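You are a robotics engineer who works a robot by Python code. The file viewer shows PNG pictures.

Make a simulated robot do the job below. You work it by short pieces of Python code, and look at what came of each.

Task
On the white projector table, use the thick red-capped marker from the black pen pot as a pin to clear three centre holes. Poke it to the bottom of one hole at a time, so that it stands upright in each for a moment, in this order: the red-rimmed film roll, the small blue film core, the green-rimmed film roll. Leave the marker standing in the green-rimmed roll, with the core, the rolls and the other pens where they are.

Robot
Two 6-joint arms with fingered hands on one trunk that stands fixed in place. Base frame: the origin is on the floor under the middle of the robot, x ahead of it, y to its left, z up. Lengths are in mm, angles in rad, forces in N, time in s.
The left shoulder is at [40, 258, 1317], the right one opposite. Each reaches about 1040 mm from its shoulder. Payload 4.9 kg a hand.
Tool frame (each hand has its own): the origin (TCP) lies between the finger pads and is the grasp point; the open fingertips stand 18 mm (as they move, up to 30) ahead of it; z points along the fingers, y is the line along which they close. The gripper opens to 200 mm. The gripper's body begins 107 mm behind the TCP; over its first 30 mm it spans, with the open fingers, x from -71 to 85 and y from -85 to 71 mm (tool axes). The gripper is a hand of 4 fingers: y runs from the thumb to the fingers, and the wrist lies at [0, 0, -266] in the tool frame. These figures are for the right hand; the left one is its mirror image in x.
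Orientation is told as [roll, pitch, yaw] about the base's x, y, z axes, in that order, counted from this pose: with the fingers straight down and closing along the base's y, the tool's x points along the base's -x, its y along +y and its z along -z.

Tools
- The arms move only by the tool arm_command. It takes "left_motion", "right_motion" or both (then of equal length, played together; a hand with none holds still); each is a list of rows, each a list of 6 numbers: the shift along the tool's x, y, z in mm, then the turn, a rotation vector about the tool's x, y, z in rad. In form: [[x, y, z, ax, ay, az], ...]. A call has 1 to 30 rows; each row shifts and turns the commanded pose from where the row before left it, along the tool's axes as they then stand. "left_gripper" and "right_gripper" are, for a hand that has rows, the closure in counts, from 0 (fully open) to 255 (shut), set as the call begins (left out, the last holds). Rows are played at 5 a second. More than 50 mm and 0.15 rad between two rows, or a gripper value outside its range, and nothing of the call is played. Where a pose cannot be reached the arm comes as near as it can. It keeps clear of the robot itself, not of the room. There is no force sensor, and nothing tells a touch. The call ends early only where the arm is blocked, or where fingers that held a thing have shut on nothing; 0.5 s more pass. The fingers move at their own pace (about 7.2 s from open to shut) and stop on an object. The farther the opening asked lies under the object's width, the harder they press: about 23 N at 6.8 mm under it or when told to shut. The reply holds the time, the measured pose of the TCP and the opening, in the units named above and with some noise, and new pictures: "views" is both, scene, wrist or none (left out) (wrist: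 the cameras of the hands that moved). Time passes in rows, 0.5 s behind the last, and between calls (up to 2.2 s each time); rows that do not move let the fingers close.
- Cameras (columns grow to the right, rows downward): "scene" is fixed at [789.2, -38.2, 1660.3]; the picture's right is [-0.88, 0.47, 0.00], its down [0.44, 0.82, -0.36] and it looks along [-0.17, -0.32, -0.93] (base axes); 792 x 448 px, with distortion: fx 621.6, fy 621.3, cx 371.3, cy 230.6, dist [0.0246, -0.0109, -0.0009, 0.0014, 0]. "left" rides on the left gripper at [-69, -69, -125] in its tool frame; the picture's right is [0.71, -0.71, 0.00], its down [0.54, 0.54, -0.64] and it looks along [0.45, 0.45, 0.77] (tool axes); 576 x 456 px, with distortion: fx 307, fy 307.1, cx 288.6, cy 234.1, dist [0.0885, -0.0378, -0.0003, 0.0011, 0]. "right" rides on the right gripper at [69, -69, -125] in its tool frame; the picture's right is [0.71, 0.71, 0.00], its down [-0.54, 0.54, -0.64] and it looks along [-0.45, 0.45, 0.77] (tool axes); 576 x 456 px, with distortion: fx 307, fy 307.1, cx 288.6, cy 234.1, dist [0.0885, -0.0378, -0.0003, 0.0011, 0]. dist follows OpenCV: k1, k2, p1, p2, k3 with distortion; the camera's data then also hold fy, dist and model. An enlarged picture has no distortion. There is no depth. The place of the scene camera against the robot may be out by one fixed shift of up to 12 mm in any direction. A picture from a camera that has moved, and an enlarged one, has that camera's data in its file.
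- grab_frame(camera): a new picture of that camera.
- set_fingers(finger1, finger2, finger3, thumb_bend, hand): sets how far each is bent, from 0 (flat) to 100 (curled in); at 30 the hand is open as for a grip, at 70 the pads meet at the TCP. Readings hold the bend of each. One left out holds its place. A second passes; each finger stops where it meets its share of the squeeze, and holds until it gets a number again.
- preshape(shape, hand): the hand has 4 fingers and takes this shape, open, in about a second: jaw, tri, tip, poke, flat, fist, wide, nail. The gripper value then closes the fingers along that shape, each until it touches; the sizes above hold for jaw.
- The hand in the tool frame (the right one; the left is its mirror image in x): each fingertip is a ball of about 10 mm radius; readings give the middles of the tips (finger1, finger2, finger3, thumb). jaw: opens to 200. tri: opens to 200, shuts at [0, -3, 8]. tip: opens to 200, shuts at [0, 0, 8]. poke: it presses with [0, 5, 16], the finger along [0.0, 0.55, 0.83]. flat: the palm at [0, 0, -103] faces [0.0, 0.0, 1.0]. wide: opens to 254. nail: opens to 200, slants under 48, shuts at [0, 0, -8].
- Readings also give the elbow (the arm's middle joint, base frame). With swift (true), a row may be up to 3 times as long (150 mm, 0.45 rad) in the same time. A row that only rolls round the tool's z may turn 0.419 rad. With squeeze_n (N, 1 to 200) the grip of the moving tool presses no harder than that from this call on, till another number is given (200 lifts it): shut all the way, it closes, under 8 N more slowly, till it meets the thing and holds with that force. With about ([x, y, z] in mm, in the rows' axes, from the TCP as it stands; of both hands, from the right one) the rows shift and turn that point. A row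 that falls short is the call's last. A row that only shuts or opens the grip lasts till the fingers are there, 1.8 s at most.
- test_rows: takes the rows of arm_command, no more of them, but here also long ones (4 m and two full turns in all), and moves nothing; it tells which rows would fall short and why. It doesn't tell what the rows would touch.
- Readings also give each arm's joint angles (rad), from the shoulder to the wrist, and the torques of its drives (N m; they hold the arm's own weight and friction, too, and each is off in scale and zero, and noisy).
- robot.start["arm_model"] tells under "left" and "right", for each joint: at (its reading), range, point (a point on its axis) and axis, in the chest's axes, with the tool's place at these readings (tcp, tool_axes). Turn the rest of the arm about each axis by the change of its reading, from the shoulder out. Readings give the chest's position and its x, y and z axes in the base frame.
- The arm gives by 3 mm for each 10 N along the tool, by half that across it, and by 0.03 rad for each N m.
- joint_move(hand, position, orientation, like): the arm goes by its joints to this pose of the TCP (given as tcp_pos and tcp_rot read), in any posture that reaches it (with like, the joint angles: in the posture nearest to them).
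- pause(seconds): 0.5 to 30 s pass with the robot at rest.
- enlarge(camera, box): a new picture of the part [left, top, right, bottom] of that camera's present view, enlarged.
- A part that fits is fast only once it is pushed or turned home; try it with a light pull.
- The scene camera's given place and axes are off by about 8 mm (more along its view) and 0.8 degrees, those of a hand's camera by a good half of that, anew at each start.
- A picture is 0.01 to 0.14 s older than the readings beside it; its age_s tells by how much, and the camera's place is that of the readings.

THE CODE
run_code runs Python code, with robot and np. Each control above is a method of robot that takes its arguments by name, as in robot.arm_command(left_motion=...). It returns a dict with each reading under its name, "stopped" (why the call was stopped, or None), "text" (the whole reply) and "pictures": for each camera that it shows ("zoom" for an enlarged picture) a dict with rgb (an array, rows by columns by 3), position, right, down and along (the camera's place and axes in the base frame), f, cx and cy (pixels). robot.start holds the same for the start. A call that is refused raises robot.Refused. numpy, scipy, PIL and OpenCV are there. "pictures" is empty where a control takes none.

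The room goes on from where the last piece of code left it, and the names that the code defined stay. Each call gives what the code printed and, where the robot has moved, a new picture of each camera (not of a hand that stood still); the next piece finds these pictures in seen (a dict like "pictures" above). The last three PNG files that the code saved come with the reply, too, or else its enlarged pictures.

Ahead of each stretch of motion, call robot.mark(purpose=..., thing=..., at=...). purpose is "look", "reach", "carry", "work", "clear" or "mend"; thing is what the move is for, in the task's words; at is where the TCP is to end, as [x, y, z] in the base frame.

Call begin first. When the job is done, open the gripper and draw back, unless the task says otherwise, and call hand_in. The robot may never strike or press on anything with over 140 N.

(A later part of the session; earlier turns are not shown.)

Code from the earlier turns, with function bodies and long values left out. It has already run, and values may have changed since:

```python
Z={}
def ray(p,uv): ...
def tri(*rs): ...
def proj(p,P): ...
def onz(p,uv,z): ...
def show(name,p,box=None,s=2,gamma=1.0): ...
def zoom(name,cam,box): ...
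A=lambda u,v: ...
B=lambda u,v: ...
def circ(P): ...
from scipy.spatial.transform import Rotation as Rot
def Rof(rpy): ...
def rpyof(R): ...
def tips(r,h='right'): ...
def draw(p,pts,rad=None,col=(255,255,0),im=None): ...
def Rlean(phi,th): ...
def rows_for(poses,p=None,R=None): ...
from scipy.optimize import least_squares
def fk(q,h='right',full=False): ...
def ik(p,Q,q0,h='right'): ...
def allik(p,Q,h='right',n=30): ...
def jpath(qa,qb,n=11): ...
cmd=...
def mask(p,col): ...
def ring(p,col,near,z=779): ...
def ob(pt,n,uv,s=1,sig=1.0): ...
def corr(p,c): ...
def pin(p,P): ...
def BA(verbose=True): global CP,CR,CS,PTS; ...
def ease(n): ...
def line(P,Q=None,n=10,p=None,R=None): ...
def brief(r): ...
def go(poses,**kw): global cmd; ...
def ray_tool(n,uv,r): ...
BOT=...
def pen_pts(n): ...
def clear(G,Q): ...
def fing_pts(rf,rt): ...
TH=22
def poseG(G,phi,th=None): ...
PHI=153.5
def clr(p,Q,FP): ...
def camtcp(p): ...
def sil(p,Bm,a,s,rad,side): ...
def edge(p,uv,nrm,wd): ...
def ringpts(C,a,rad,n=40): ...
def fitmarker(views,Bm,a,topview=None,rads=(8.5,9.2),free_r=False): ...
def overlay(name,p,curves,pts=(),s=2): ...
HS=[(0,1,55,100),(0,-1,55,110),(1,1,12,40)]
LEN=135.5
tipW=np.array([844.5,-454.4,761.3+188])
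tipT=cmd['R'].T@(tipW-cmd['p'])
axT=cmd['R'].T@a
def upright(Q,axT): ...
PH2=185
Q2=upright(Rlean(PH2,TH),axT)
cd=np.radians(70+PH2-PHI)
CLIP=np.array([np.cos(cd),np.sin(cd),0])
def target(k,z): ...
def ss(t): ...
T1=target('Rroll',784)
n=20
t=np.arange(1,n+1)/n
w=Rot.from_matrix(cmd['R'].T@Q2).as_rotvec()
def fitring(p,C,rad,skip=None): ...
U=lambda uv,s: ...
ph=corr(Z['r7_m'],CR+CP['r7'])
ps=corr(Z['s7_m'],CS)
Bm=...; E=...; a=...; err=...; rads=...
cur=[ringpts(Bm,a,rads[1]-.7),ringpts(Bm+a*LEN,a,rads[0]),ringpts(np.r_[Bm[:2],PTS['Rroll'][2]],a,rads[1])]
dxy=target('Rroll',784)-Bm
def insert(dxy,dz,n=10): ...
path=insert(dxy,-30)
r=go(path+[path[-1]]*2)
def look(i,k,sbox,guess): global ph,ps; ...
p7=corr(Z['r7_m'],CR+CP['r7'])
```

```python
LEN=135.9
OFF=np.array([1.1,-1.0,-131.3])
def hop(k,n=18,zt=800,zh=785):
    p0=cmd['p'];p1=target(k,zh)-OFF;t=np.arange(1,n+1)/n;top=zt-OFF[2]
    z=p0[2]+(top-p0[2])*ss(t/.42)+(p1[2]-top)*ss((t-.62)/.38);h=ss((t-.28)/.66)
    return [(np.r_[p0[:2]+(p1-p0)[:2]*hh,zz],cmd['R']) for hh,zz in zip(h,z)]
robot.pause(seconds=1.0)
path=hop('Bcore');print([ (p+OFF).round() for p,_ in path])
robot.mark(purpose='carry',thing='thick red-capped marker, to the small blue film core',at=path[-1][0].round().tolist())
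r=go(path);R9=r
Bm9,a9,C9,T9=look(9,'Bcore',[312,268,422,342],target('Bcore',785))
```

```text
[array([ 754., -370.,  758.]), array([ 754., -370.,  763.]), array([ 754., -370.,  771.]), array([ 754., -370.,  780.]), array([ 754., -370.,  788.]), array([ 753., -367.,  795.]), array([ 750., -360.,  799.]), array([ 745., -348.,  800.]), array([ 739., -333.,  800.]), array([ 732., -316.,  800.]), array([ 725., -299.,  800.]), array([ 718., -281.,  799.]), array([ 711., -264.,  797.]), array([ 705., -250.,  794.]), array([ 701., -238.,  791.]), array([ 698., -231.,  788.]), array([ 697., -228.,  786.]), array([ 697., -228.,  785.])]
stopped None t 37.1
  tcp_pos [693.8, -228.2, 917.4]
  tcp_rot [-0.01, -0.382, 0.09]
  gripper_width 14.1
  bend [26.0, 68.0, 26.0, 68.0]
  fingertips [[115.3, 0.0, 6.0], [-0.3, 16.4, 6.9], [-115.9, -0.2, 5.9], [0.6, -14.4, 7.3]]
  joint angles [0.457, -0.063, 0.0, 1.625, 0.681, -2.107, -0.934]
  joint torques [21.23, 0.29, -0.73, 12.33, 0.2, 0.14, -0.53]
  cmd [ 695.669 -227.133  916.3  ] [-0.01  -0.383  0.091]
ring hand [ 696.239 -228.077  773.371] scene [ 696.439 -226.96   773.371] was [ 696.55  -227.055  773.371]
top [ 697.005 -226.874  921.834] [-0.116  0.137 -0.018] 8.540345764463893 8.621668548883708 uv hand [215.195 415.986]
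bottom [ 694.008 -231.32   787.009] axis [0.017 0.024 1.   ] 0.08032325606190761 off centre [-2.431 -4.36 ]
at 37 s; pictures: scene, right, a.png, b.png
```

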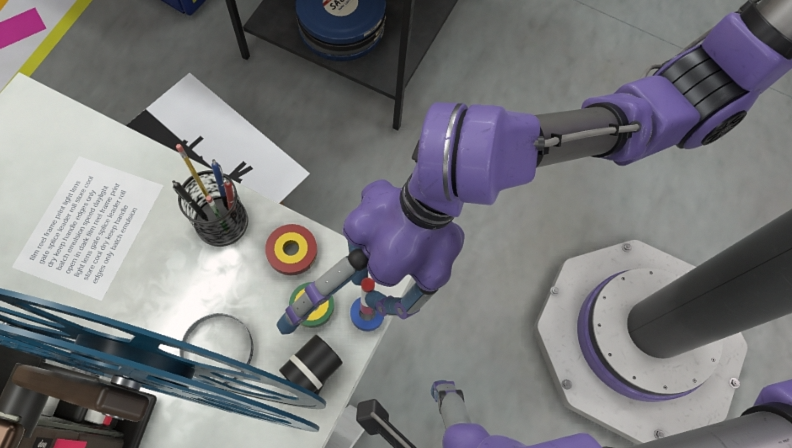

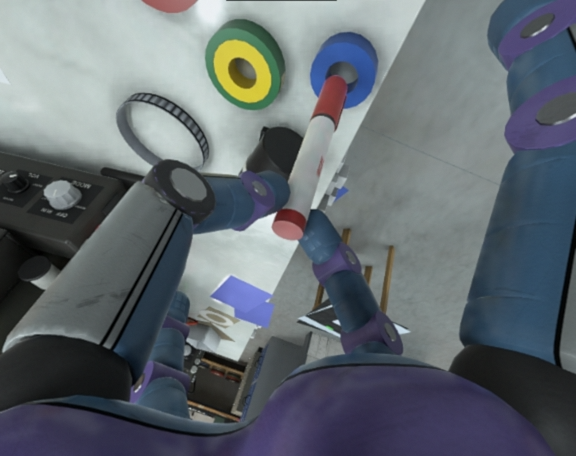

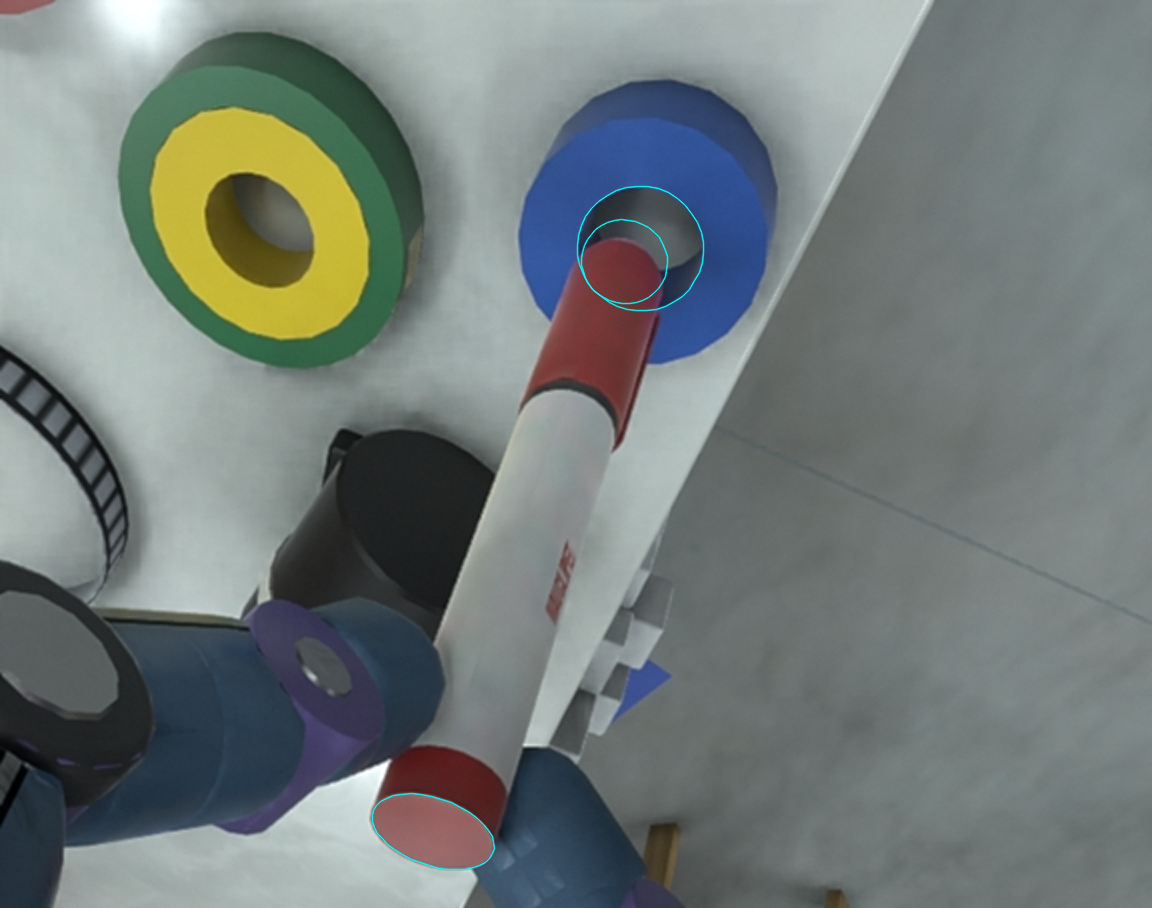

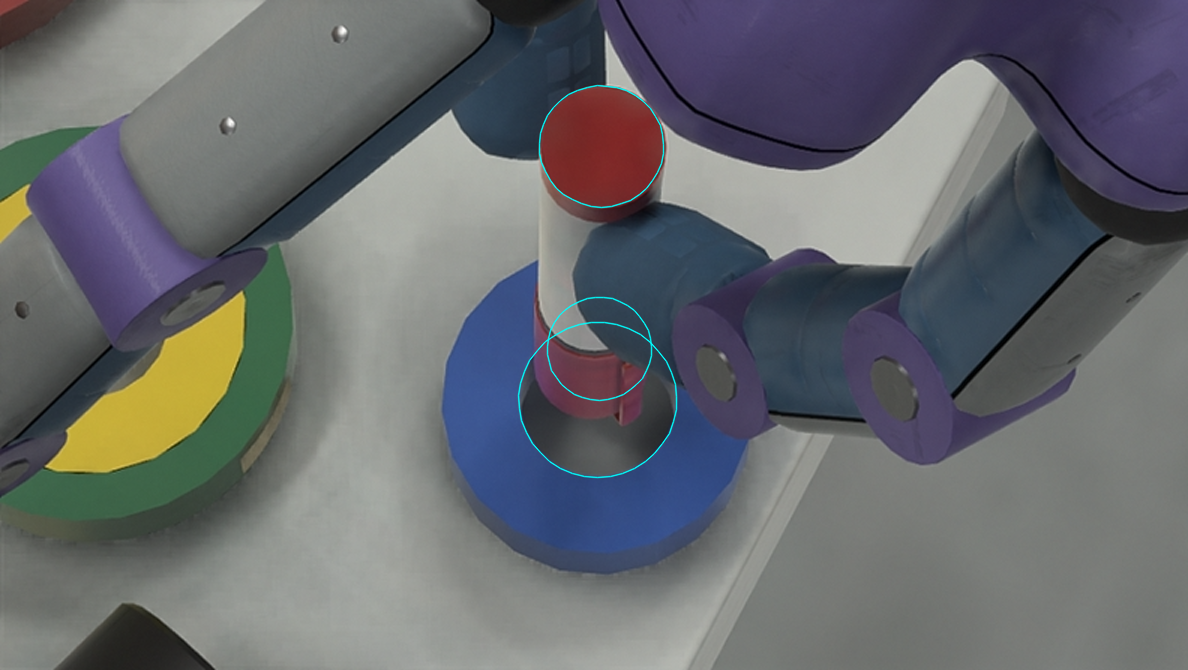

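```python
print('bot',tri(ray(ph,U((619,280),2)),ray(ps,U((592,365),1.5))))
def fitcap(ph,ps,Tp,B0,verbose=True):
    # fit the visible end arc of the cap (132.4 below the top) and its collar in both views
    Bq=np.array(B0,float);rad=8.4
    for wd in (7,3):
        E=[];a=(Tp-Bq)/np.linalg.norm(Tp-Bq)
        for p,angs in ((ph,np.arange(-70,71,10)),(ps,np.arange(-70,1,7))):
            v=p['position']-Bq;az=np.arctan2(v[1],v[0])
            for t in az+np.radians(angs):
                d=np.array([np.cos(t),np.sin(t),0]);u=pin(p,Bq+rad*d);tg=pin(p,Bq+rad*d+.5*np.array([-d[1],d[0],0]))-u;tg/=np.linalg.norm(tg)
                E.append((p,edge(p,u,np.array([-tg[1],tg[0]]),wd)[0]))
        s=least_squares(lambda x:np.r_[[(np.linalg.norm(onz(p,e,x[2])[:2]-x[:2])-x[3])/.15 for p,e in E],(x[3]-8.6)/.3],np.r_[Bq,rad],loss='soft_l1');Bq=s.x[:3];rad=s.x[3]
    a=(Tp-Bq)/np.linalg.norm(Tp-Bq);print('cap end',Bq,rad,'len',np.linalg.norm(Tp-Bq),'axis',a,np.median(np.abs(s.fun))*.15)
    cur=[ringpts(Bq,a,rad),ringpts(np.r_[Bq[:2],773.4],a,9)]
    overlay('a',ph,cur,[e for p,e in E if p is ph]);overlay('b',ps,cur,[e for p,e in E if p is ps],1.5)
    return Tp-a*LEN,a
print(fitcap(corr(Z['r7_m'],CR+CP['r7']),corr(Z['s7_m'],CS),PTS['top7'],[751.2,-369.9,789]))
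Bm9,a9=fitcap(ph,ps,T9,tri(ray(ph,U((619,280),2)),ray(ps,U((592,365),1.5)))[0]);print(Bm9,a9,Bm9-C9)
```

```text
bot (array([ 696.345, -229.212,  787.834]), [array([-0.014,  0.015, -0.002]), array([ 0.014, -0.015,  0.002])])
cap end [ 751.262 -369.95   790.49 ] 8.94534375879941 len 131.09070655470498 axis [ 0.    -0.003  1.   ] 0.013455781690295156
(array([ 751.26 , -369.935,  785.68 ]), array([ 0.   , -0.003,  1.   ]))
cap end [ 696.751 -229.401  789.346] 8.855014414109904 len 132.51257577880688 axis [0.002 0.019 1.   ] 0.07586600655417008
[ 696.744 -229.465  785.959] [0.002 0.019 1.   ] [ 0.305 -2.505 12.588]
at 37 s; pictures: a.png, b.png
```

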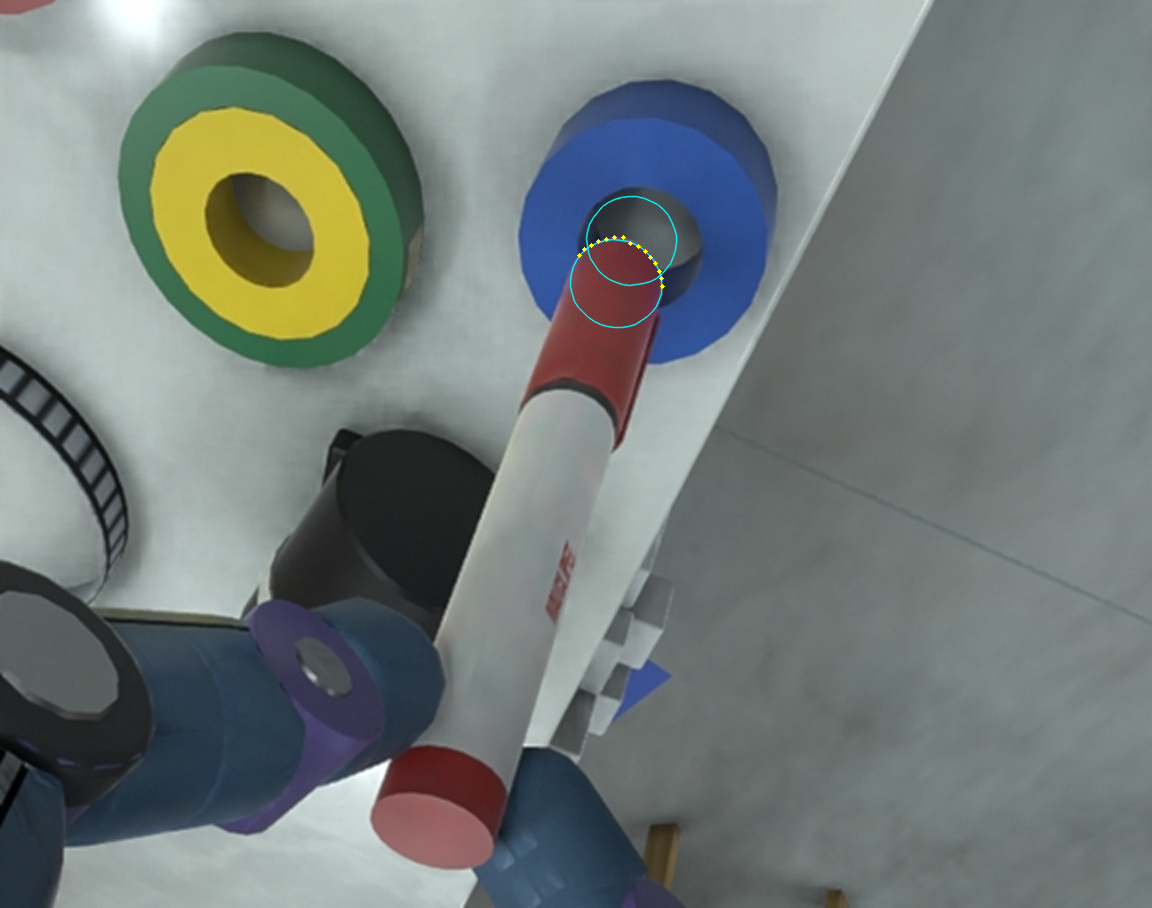

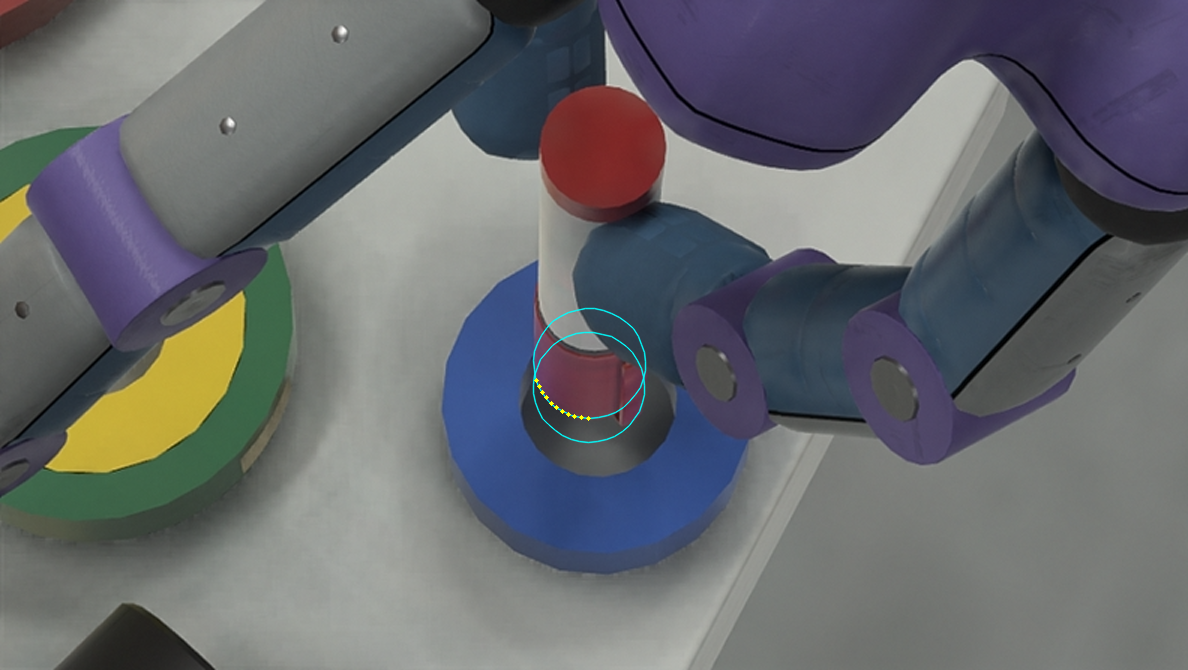

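```python
def insert2(Bm,a,C,press,n=10):
    goal=np.r_[C[:2],757.4-press]-1.1*CLIP; tT=cmd['R'].T@(Bm-cmd['p']); w=np.cross(a,[0,0,1.]); t=np.arange(1,n+1)/n; out=[]
    for h,v in zip(ss(t/.3),ss(t)):
        Qq=Rot.from_rotvec(w*h).as_matrix()@cmd['R']; out.append((Bm+(goal-Bm)*[h,h,v]-Qq@tT,Qq))
    return out
path=insert2(Bm9,a9,C9,1.3)
robot.mark(purpose='work',thing='marker into the small blue film core',at=path[-1][0].round().tolist())
r=go(path+[path[-1]]*6);R10=r
def look2(i,k,sbox,topguess):
    global ph,ps
    ph=corr(zoom(f'r{i}_m','right',[230,10,420,250]),CR);ps=corr(zoom(f's{i}_m','scene',sbox),CS)
    Ch,_=fitring(ph,PTS[k],24.8);Cs,_=fitring(ps,PTS[k],24.8);print('ring hand',Ch,'scene',Cs,'was',PTS[k])
    ph['position']=ph['position']+Cs-Ch
    Th,rh=fitring(ph,onz(ph,(215,416),topguess[2]),8.5);Ts,rs_=fitring(ps,Th,8.5)
    Tp,e=tri(ray(ph,pin(ph,Th)),ray(ps,pin(ps,Ts)));print('top',Tp,e[0],rh,rs_,'uv hand',pin(ph,Th))
    up=np.array([0,0,1.]);cur=[ringpts(Tp,up,8.5),ringpts(Cs,up,12.7)]
    overlay('a',ph,cur);overlay('b',ps,cur,(),1.5)
    return Cs,Tp
C10,T10=look2(10,'Bcore',[312,268,422,342],target('Bcore',893.3))
```

```text
stopped None t 40.4
  tcp_pos [694.7, -228.6, 888.5]
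  tcp_rot [0.015, -0.386, 0.08]
  gripper_width 13.6
  bend [26.0, 68.0, 26.0, 68.0]
  fingertips [[115.3, 0.0, 6.0], [-0.3, 16.4, 6.9], [-115.9, -0.2, 5.9], [-0.1, -13.7, 8.1]]
  joint angles [0.426, -0.045, 0.0, 1.597, 0.665, -2.009, -0.977]
  joint torques [18.94, 0.01, -0.31, 10.75, 0.11, 0.07, -0.57]
  cmd [ 695.333 -228.191  886.46 ] [ 0.01  -0.387  0.083]
ring hand [ 697.058 -226.802  773.371] scene [ 696.301 -227.008  773.371] was [ 696.55  -227.055  773.371]
top [ 696.99  -228.318  893.677] [-0.07   0.082 -0.011] 8.68647967960822 8.5716654540895 uv hand [213.509 416.49 ]
at 40 s; pictures: scene, right, a.png, b.png
```

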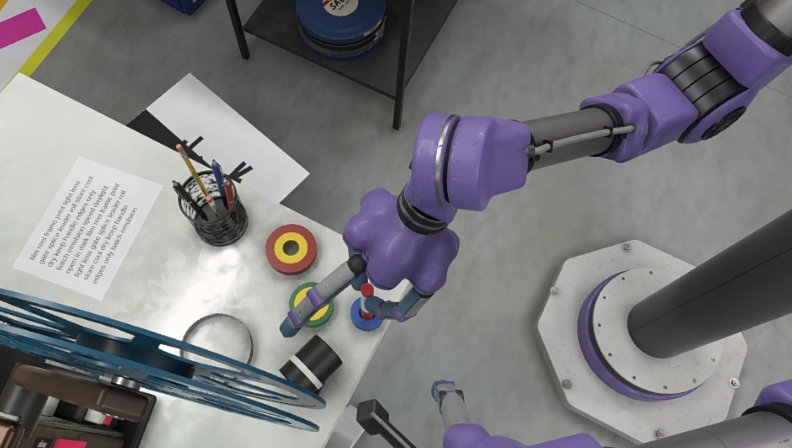

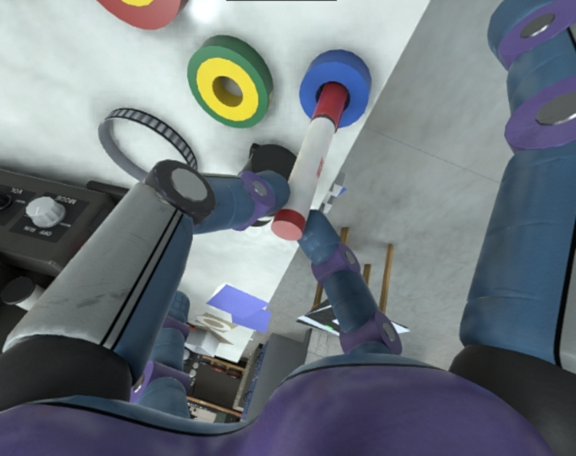

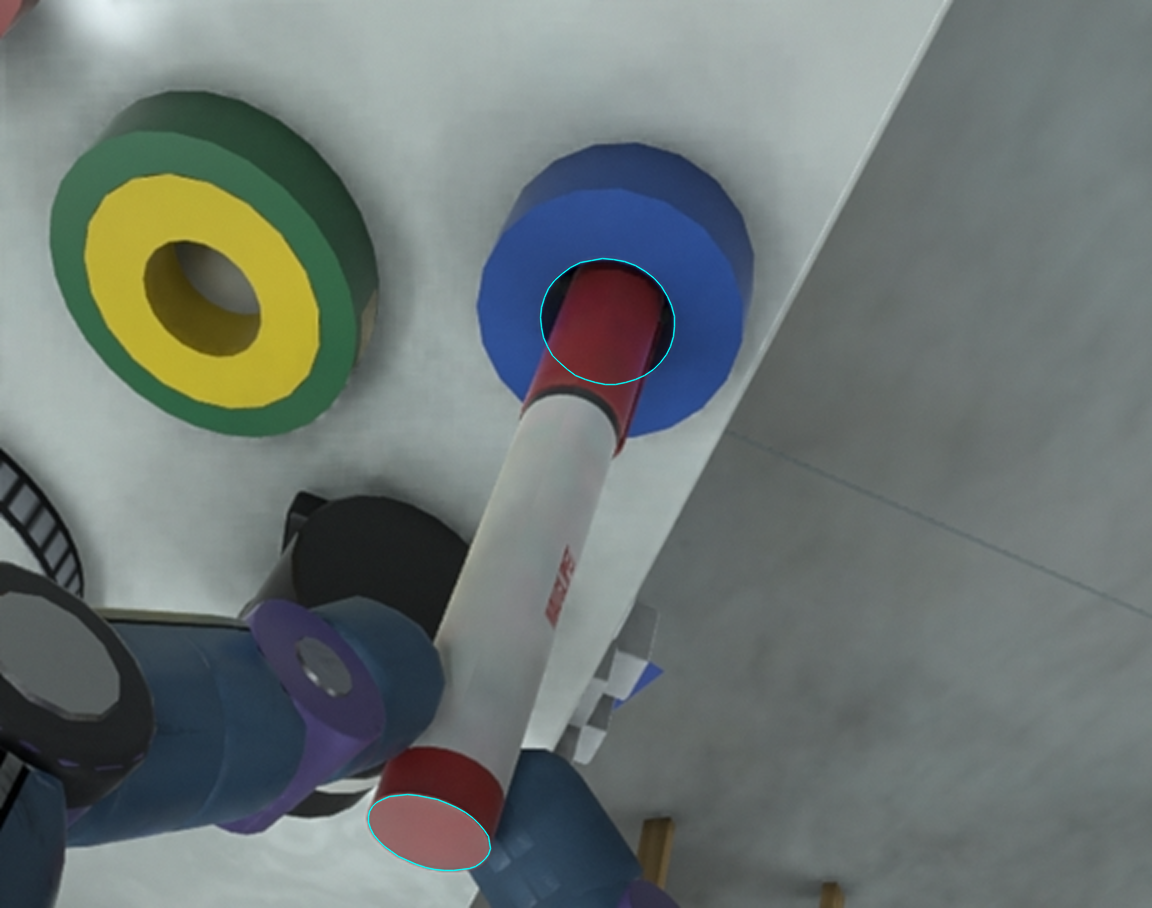

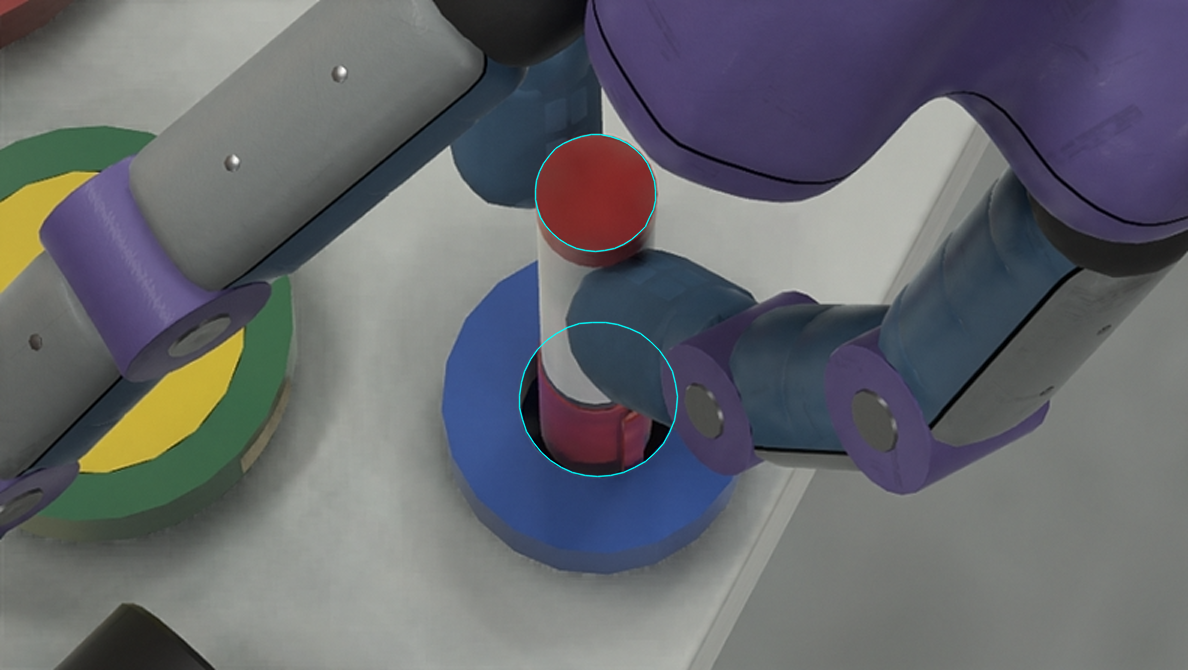

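```python
OFF=np.array([1.5,-0.3,-130.2])
path=hop('Groll',n=14,zt=797)
print([ (p+OFF).round() for p,_ in path])
robot.mark(purpose='carry',thing='thick red-capped marker, to the green-rimmed film roll',at=path[-1][0].round().tolist())
r=go(path);R11=r
C11,T11=look2(11,'Groll',[254,258,364,332],target('Groll',921))
B0=tri(ray(ph,U((619,284),2)),ray(ps,pin(ps,T11-[0,0,132])))[0]
Bm11,a11=fitcap(ph,ps,T11,B0);print(Bm11,a11,Bm11-C11)
```

```text
[array([ 697., -228.,  759.]), array([ 697., -228.,  767.]), array([ 697., -228.,  777.]), array([ 697., -229.,  787.]), array([ 699., -230.,  795.]), array([ 705., -235.,  797.]), array([ 714., -241.,  797.]), array([ 724., -249.,  797.]), array([ 735., -257.,  797.]), array([ 746., -264.,  795.]), array([ 754., -271.,  792.]), array([ 761., -275.,  789.]), array([ 764., -277.,  786.]), array([ 764., -277.,  785.])]
stopped None t 43.5
  tcp_pos [762.5, -278.4, 914.1]
  tcp_rot [0.01, -0.388, 0.081]
  gripper_width 13.1
  bend [26.0, 68.0, 26.0, 68.0]
  fingertips [[115.3, 0.0, 6.0], [0.0, 17.0, 7.7], [-115.9, -0.2, 5.9], [-0.1, -13.7, 8.1]]
  joint angles [0.623, 0.063, 0.0, 1.353, 0.731, -1.937, -1.03]
  joint torques [24.86, 1.95, -0.72, 13.61, 0.16, 0.39, -0.58]
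  cmd [ 762.09  -277.094  915.2  ] [ 0.01  -0.387  0.083]
ring hand [ 764.304 -277.005  773.372] scene [ 763.302 -276.246  773.372] was [ 763.371 -276.316  773.372]
top [ 761.524 -279.708  920.158] [ 0.044 -0.046  0.013] 8.268046081926082 8.617558924397793 uv hand [214.41  414.953]
cap end [ 762.286 -279.802  793.198] 9.673641780261391 len 126.96183438368605 axis [-0.006  0.001  1.   ] 0.2096292231370427
[ 762.34  -279.809  784.26 ] [-0.006  0.001  1.   ] [-0.962 -3.563 10.888]
at 44 s; pictures: scene, right, a.png, b.png
```

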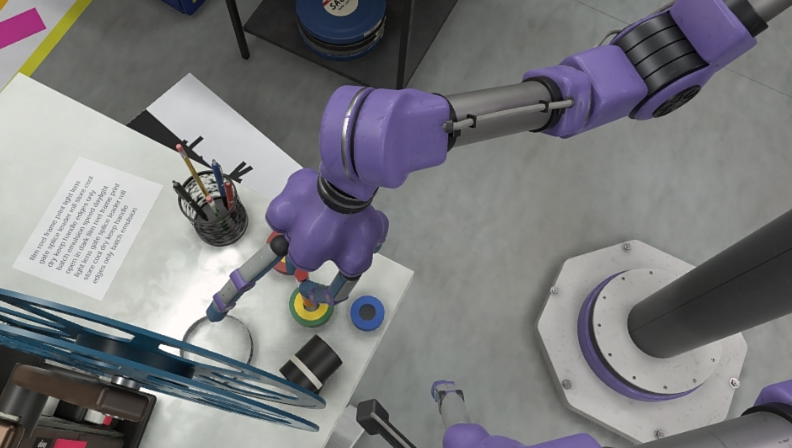

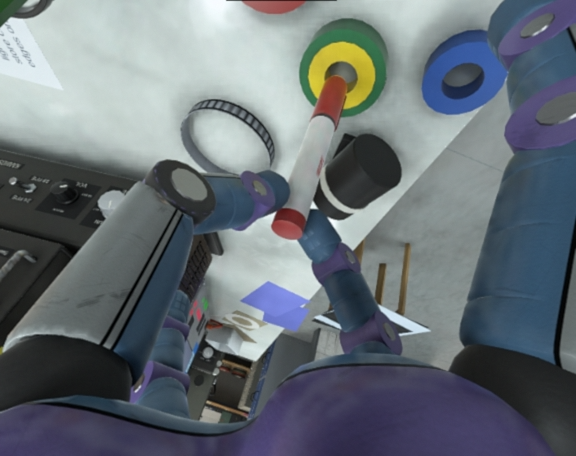

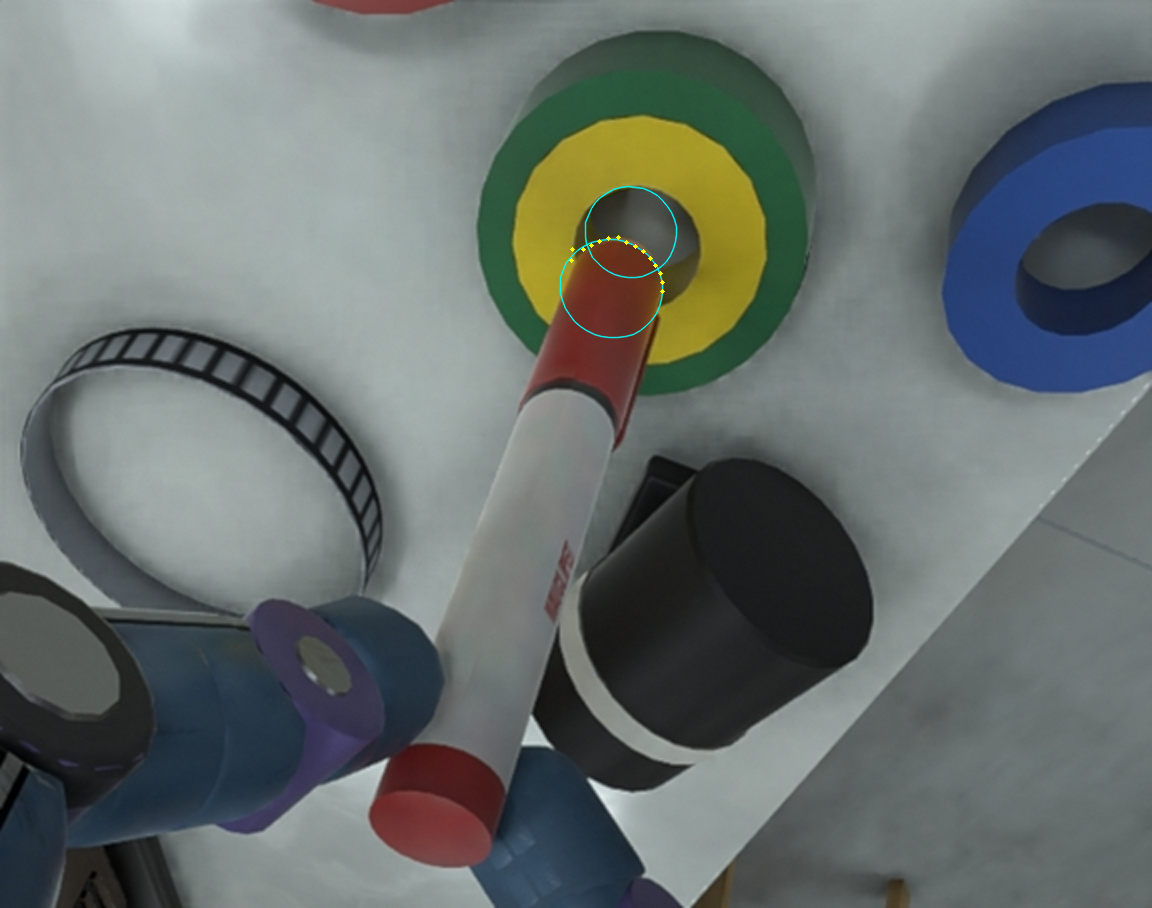

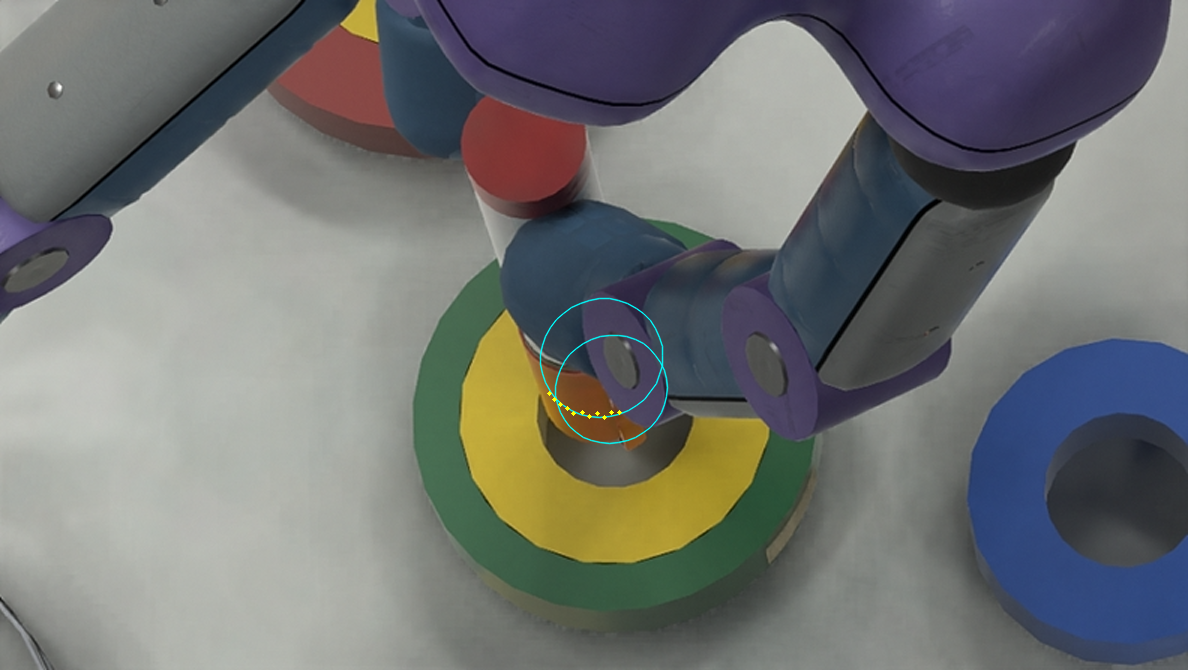

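```python
T11,e=tri(ray(ph,(214.4,415.0)),ray(ps,U((524,146),1.5)));print(T11,e[0])
Ts,rs_=fitring(ps,T11,8.55);T11,e=tri(ray(ph,(214.4,415.0)),ray(ps,pin(ps,Ts)));print(T11,e[0],rs_)
B0=tri(ray(ph,U((618,283),2)),ray(ps,U((600,391),1.5)))[0];print(B0)
Bm11,a11=fitcap(ph,ps,T11,B0);print(Bm11,a11,Bm11-C11)
```

```text
[ 764.27  -277.47   917.871] [-0.061  0.064 -0.017]
[ 763.985 -277.874  918.214] [ 0.046 -0.048  0.013] 8.60654026188945
[ 764.452 -277.096  785.   ]
cap end [ 764.529 -277.575  787.12 ] 9.258615856440237 len 131.0948500442088 axis [-0.004 -0.002  1.   ] 0.06504140358836352
[ 764.548 -277.564  782.315] [-0.004 -0.002  1.   ] [ 1.246 -1.318  8.943]
at 44 s; pictures: a.png, b.png
```

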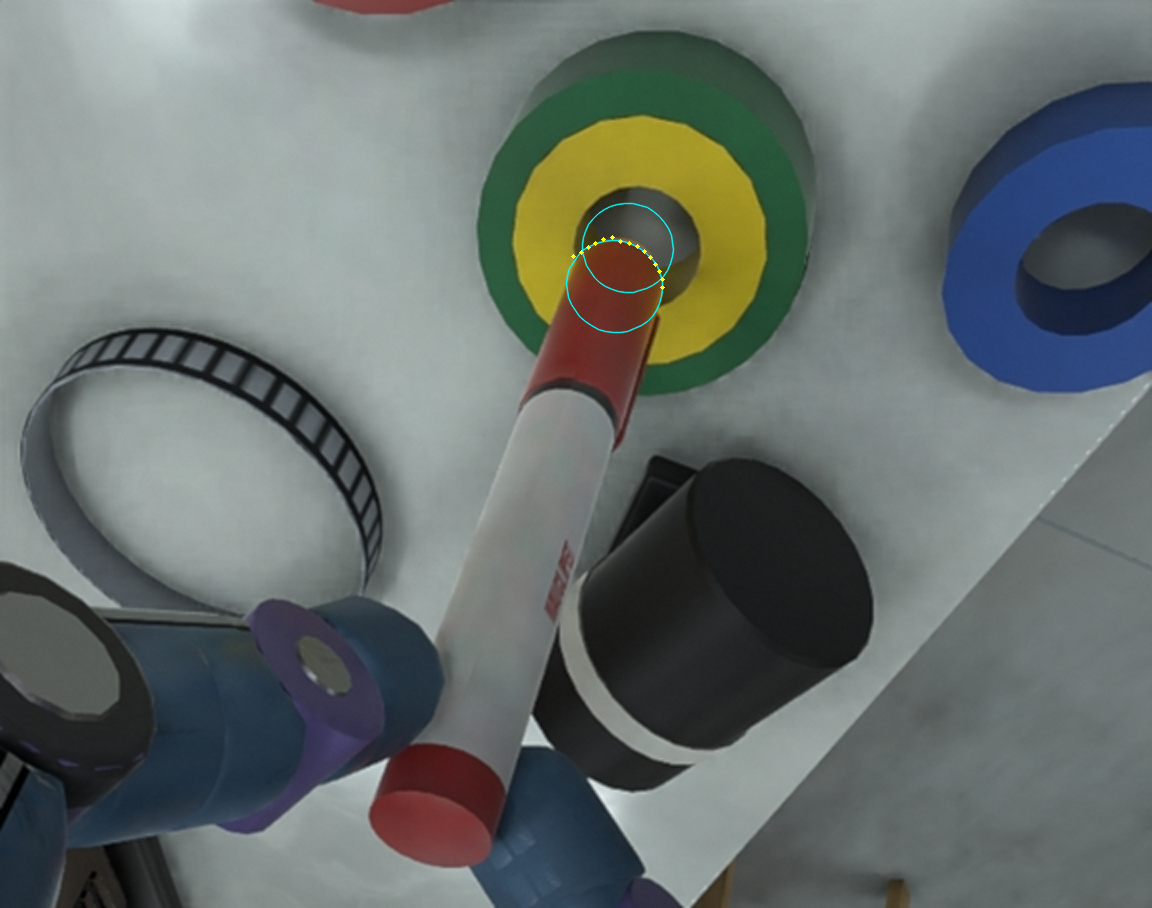

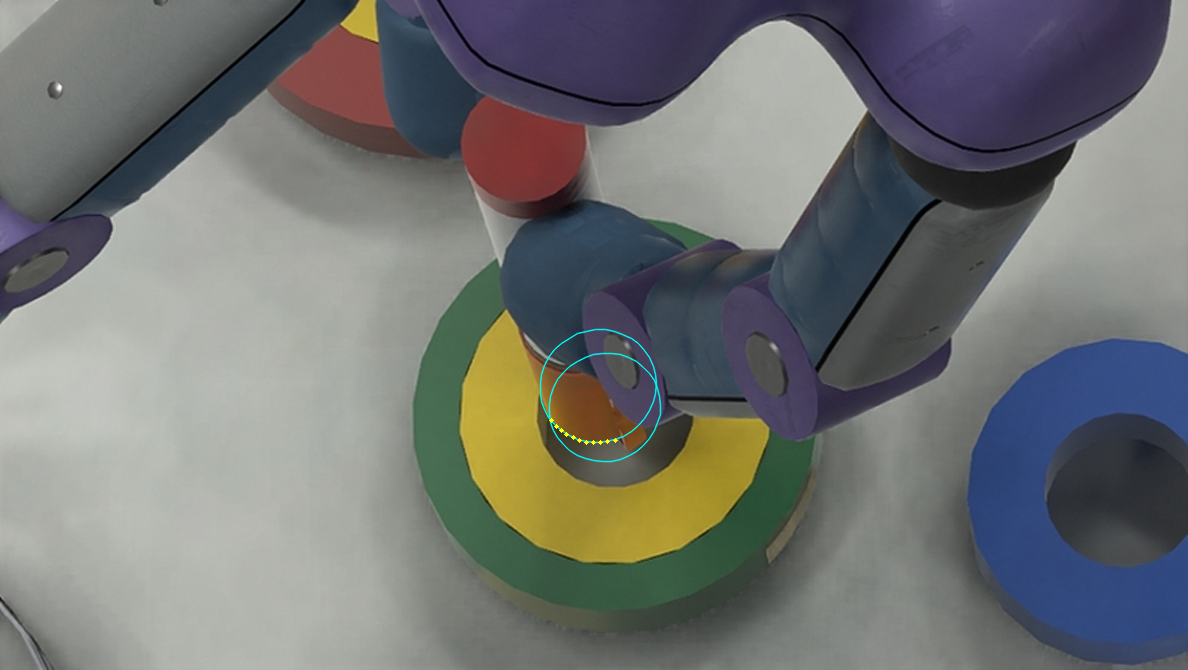

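```python
path=insert2(Bm11,np.array([0,0,1.]),C11,2.3)
robot.mark(purpose='work',thing='marker into the green-rimmed film roll',at=path[-1][0].round().tolist())
r=go(path);R12=r
C12,T12=look2(12,'Groll',[254,258,364,332],target('Groll',893.4))
```

```text
stopped None t 45.7
  tcp_pos [760.9, -277.8, 888.3]
  tcp_rot [0.009, -0.388, 0.08]
  gripper_width 13.1
  bend [26.0, 68.0, 26.0, 68.0]
  fingertips [[115.3, 0.0, 6.0], [0.0, 17.0, 7.7], [-115.9, -0.2, 5.9], [-0.1, -13.7, 8.1]]
  joint angles [0.595, 0.059, 0.0, 1.33, 0.693, -1.868, -1.068]
  joint torques [24.89, 2.37, -0.87, 13.56, 0.22, 0.45, -0.62]
  cmd [ 761.063 -276.854  887.985] [ 0.01  -0.387  0.083]
ring hand [ 764.135 -276.971  773.372] scene [ 763.103 -276.326  773.372] was [ 763.371 -276.316  773.372]
top [ 762.516 -276.704  893.79 ] [-0.007  0.007 -0.002] 8.679890378234266 8.598560515875839 uv hand [214.285 414.981]
at 46 s; pictures: scene, right, a.png, b.png
```

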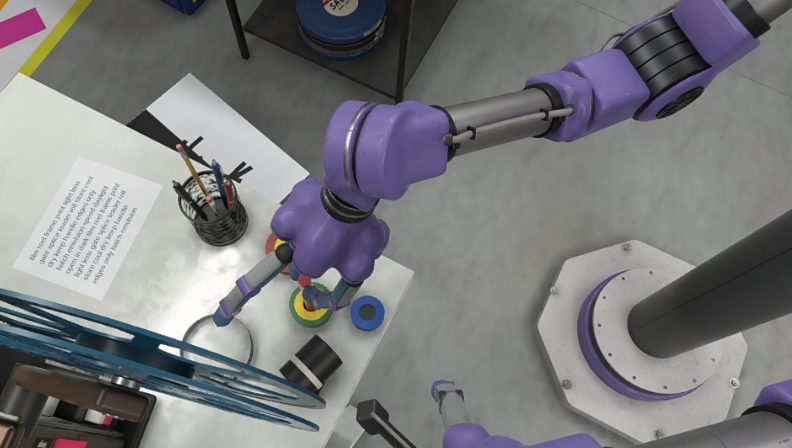

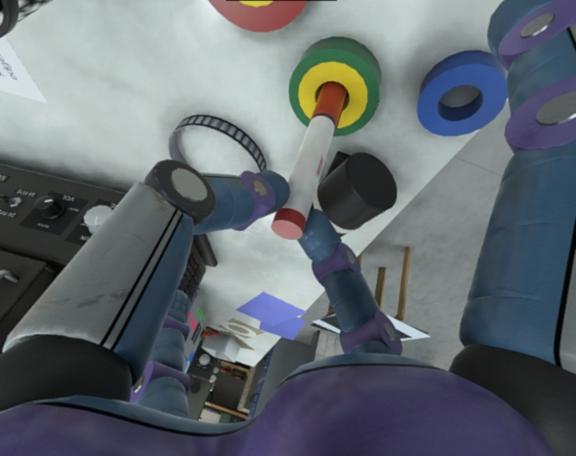

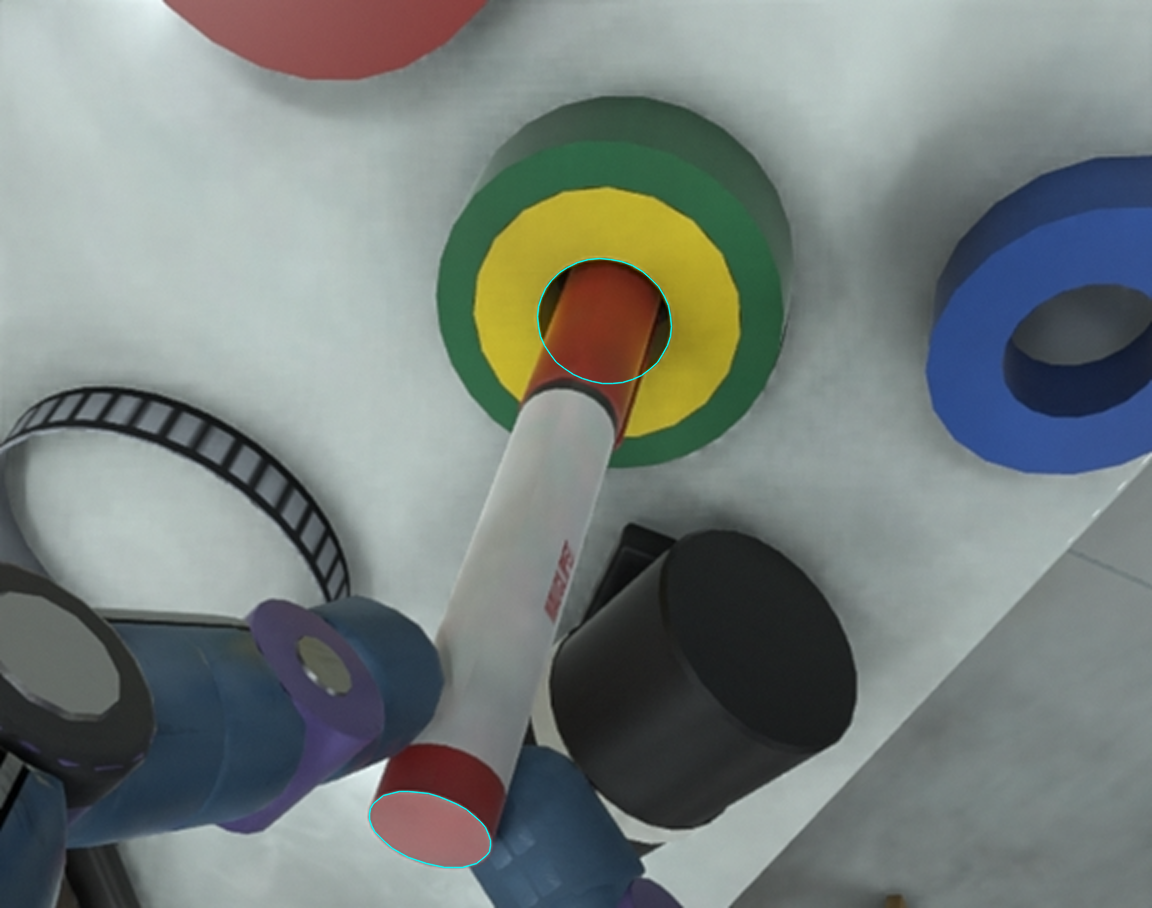

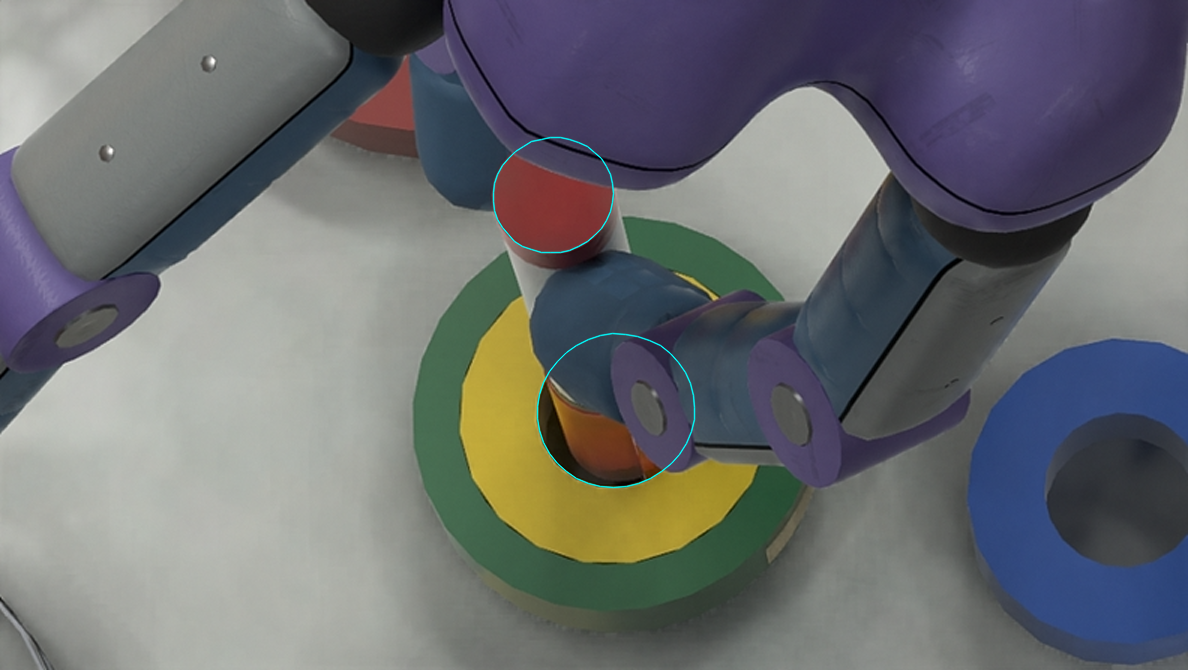

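```python
r=go(line(cmd['p']+[0,0,-0.9],None,2))
C13,T13=look2(13,'Groll',[254,258,364,332],target('Groll',893.4))
robot.mark(purpose='clear',thing='thick red-capped marker',at=[660,-330,1050])
r=go([(cmd['p'],cmd['R'])],right_gripper=205)
C14,T14=look2(14,'Groll',[254,258,364,332],target('Groll',893.4))
```

```text
stopped None t 46.2
  tcp_pos [761.0, -277.6, 888.1]
  tcp_rot [0.009, -0.388, 0.08]
  gripper_width 13.1
  bend [26.0, 68.0, 26.0, 68.0]
  fingertips [[115.3, 0.0, 6.0], [0.0, 17.0, 7.7], [-115.9, -0.2, 5.9], [-0.1, -13.7, 8.1]]
  joint angles [0.595, 0.059, 0.0, 1.33, 0.691, -1.866, -1.068]
  joint torques [23.07, 2.34, -0.19, 12.55, 0.23, 0.14, -0.56]
  cmd [ 761.063 -276.854  887.085] [ 0.01  -0.387  0.083]
ring hand [ 764.148 -276.973  773.372] scene [ 763.284 -276.257  773.372] was [ 763.371 -276.316  773.372]
top [ 762.749 -276.525  893.774] [-0.008  0.009 -0.002] 8.673924778906361 8.5774676553353 uv hand [214.026 415.443]
stopped None t 47.5
  tcp_pos [759.6, -276.9, 886.9]
  tcp_rot [0.009, -0.388, 0.08]
  gripper_width 39.0
  bend [0.0, 62.0, 0.0, 62.0]
  fingertips [[144.5, 0.1, -11.2], [0.3, 29.6, 7.8], [-144.0, -0.3, -12.8], [0.0, -28.6, 7.8]]
  joint angles [0.595, 0.059, 0.0, 1.328, 0.691, -1.864, -1.07]
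  joint torques [25.22, 2.0, -0.05, 13.61, 0.13, 0.38, -0.54]
  cmd [ 761.063 -276.854  887.085] [ 0.01  -0.387  0.083]
ring hand [ 765.572 -275.739  773.372] scene [ 763.315 -276.319  773.372] was [ 763.371 -276.316  773.372]
top [ 762.875 -276.89   894.016] [-0.09   0.095 -0.025] 8.761019786120539 8.570888684099678 uv hand [212.283 418.108]
at 48 s; pictures: scene, right, a.png, b.png
```

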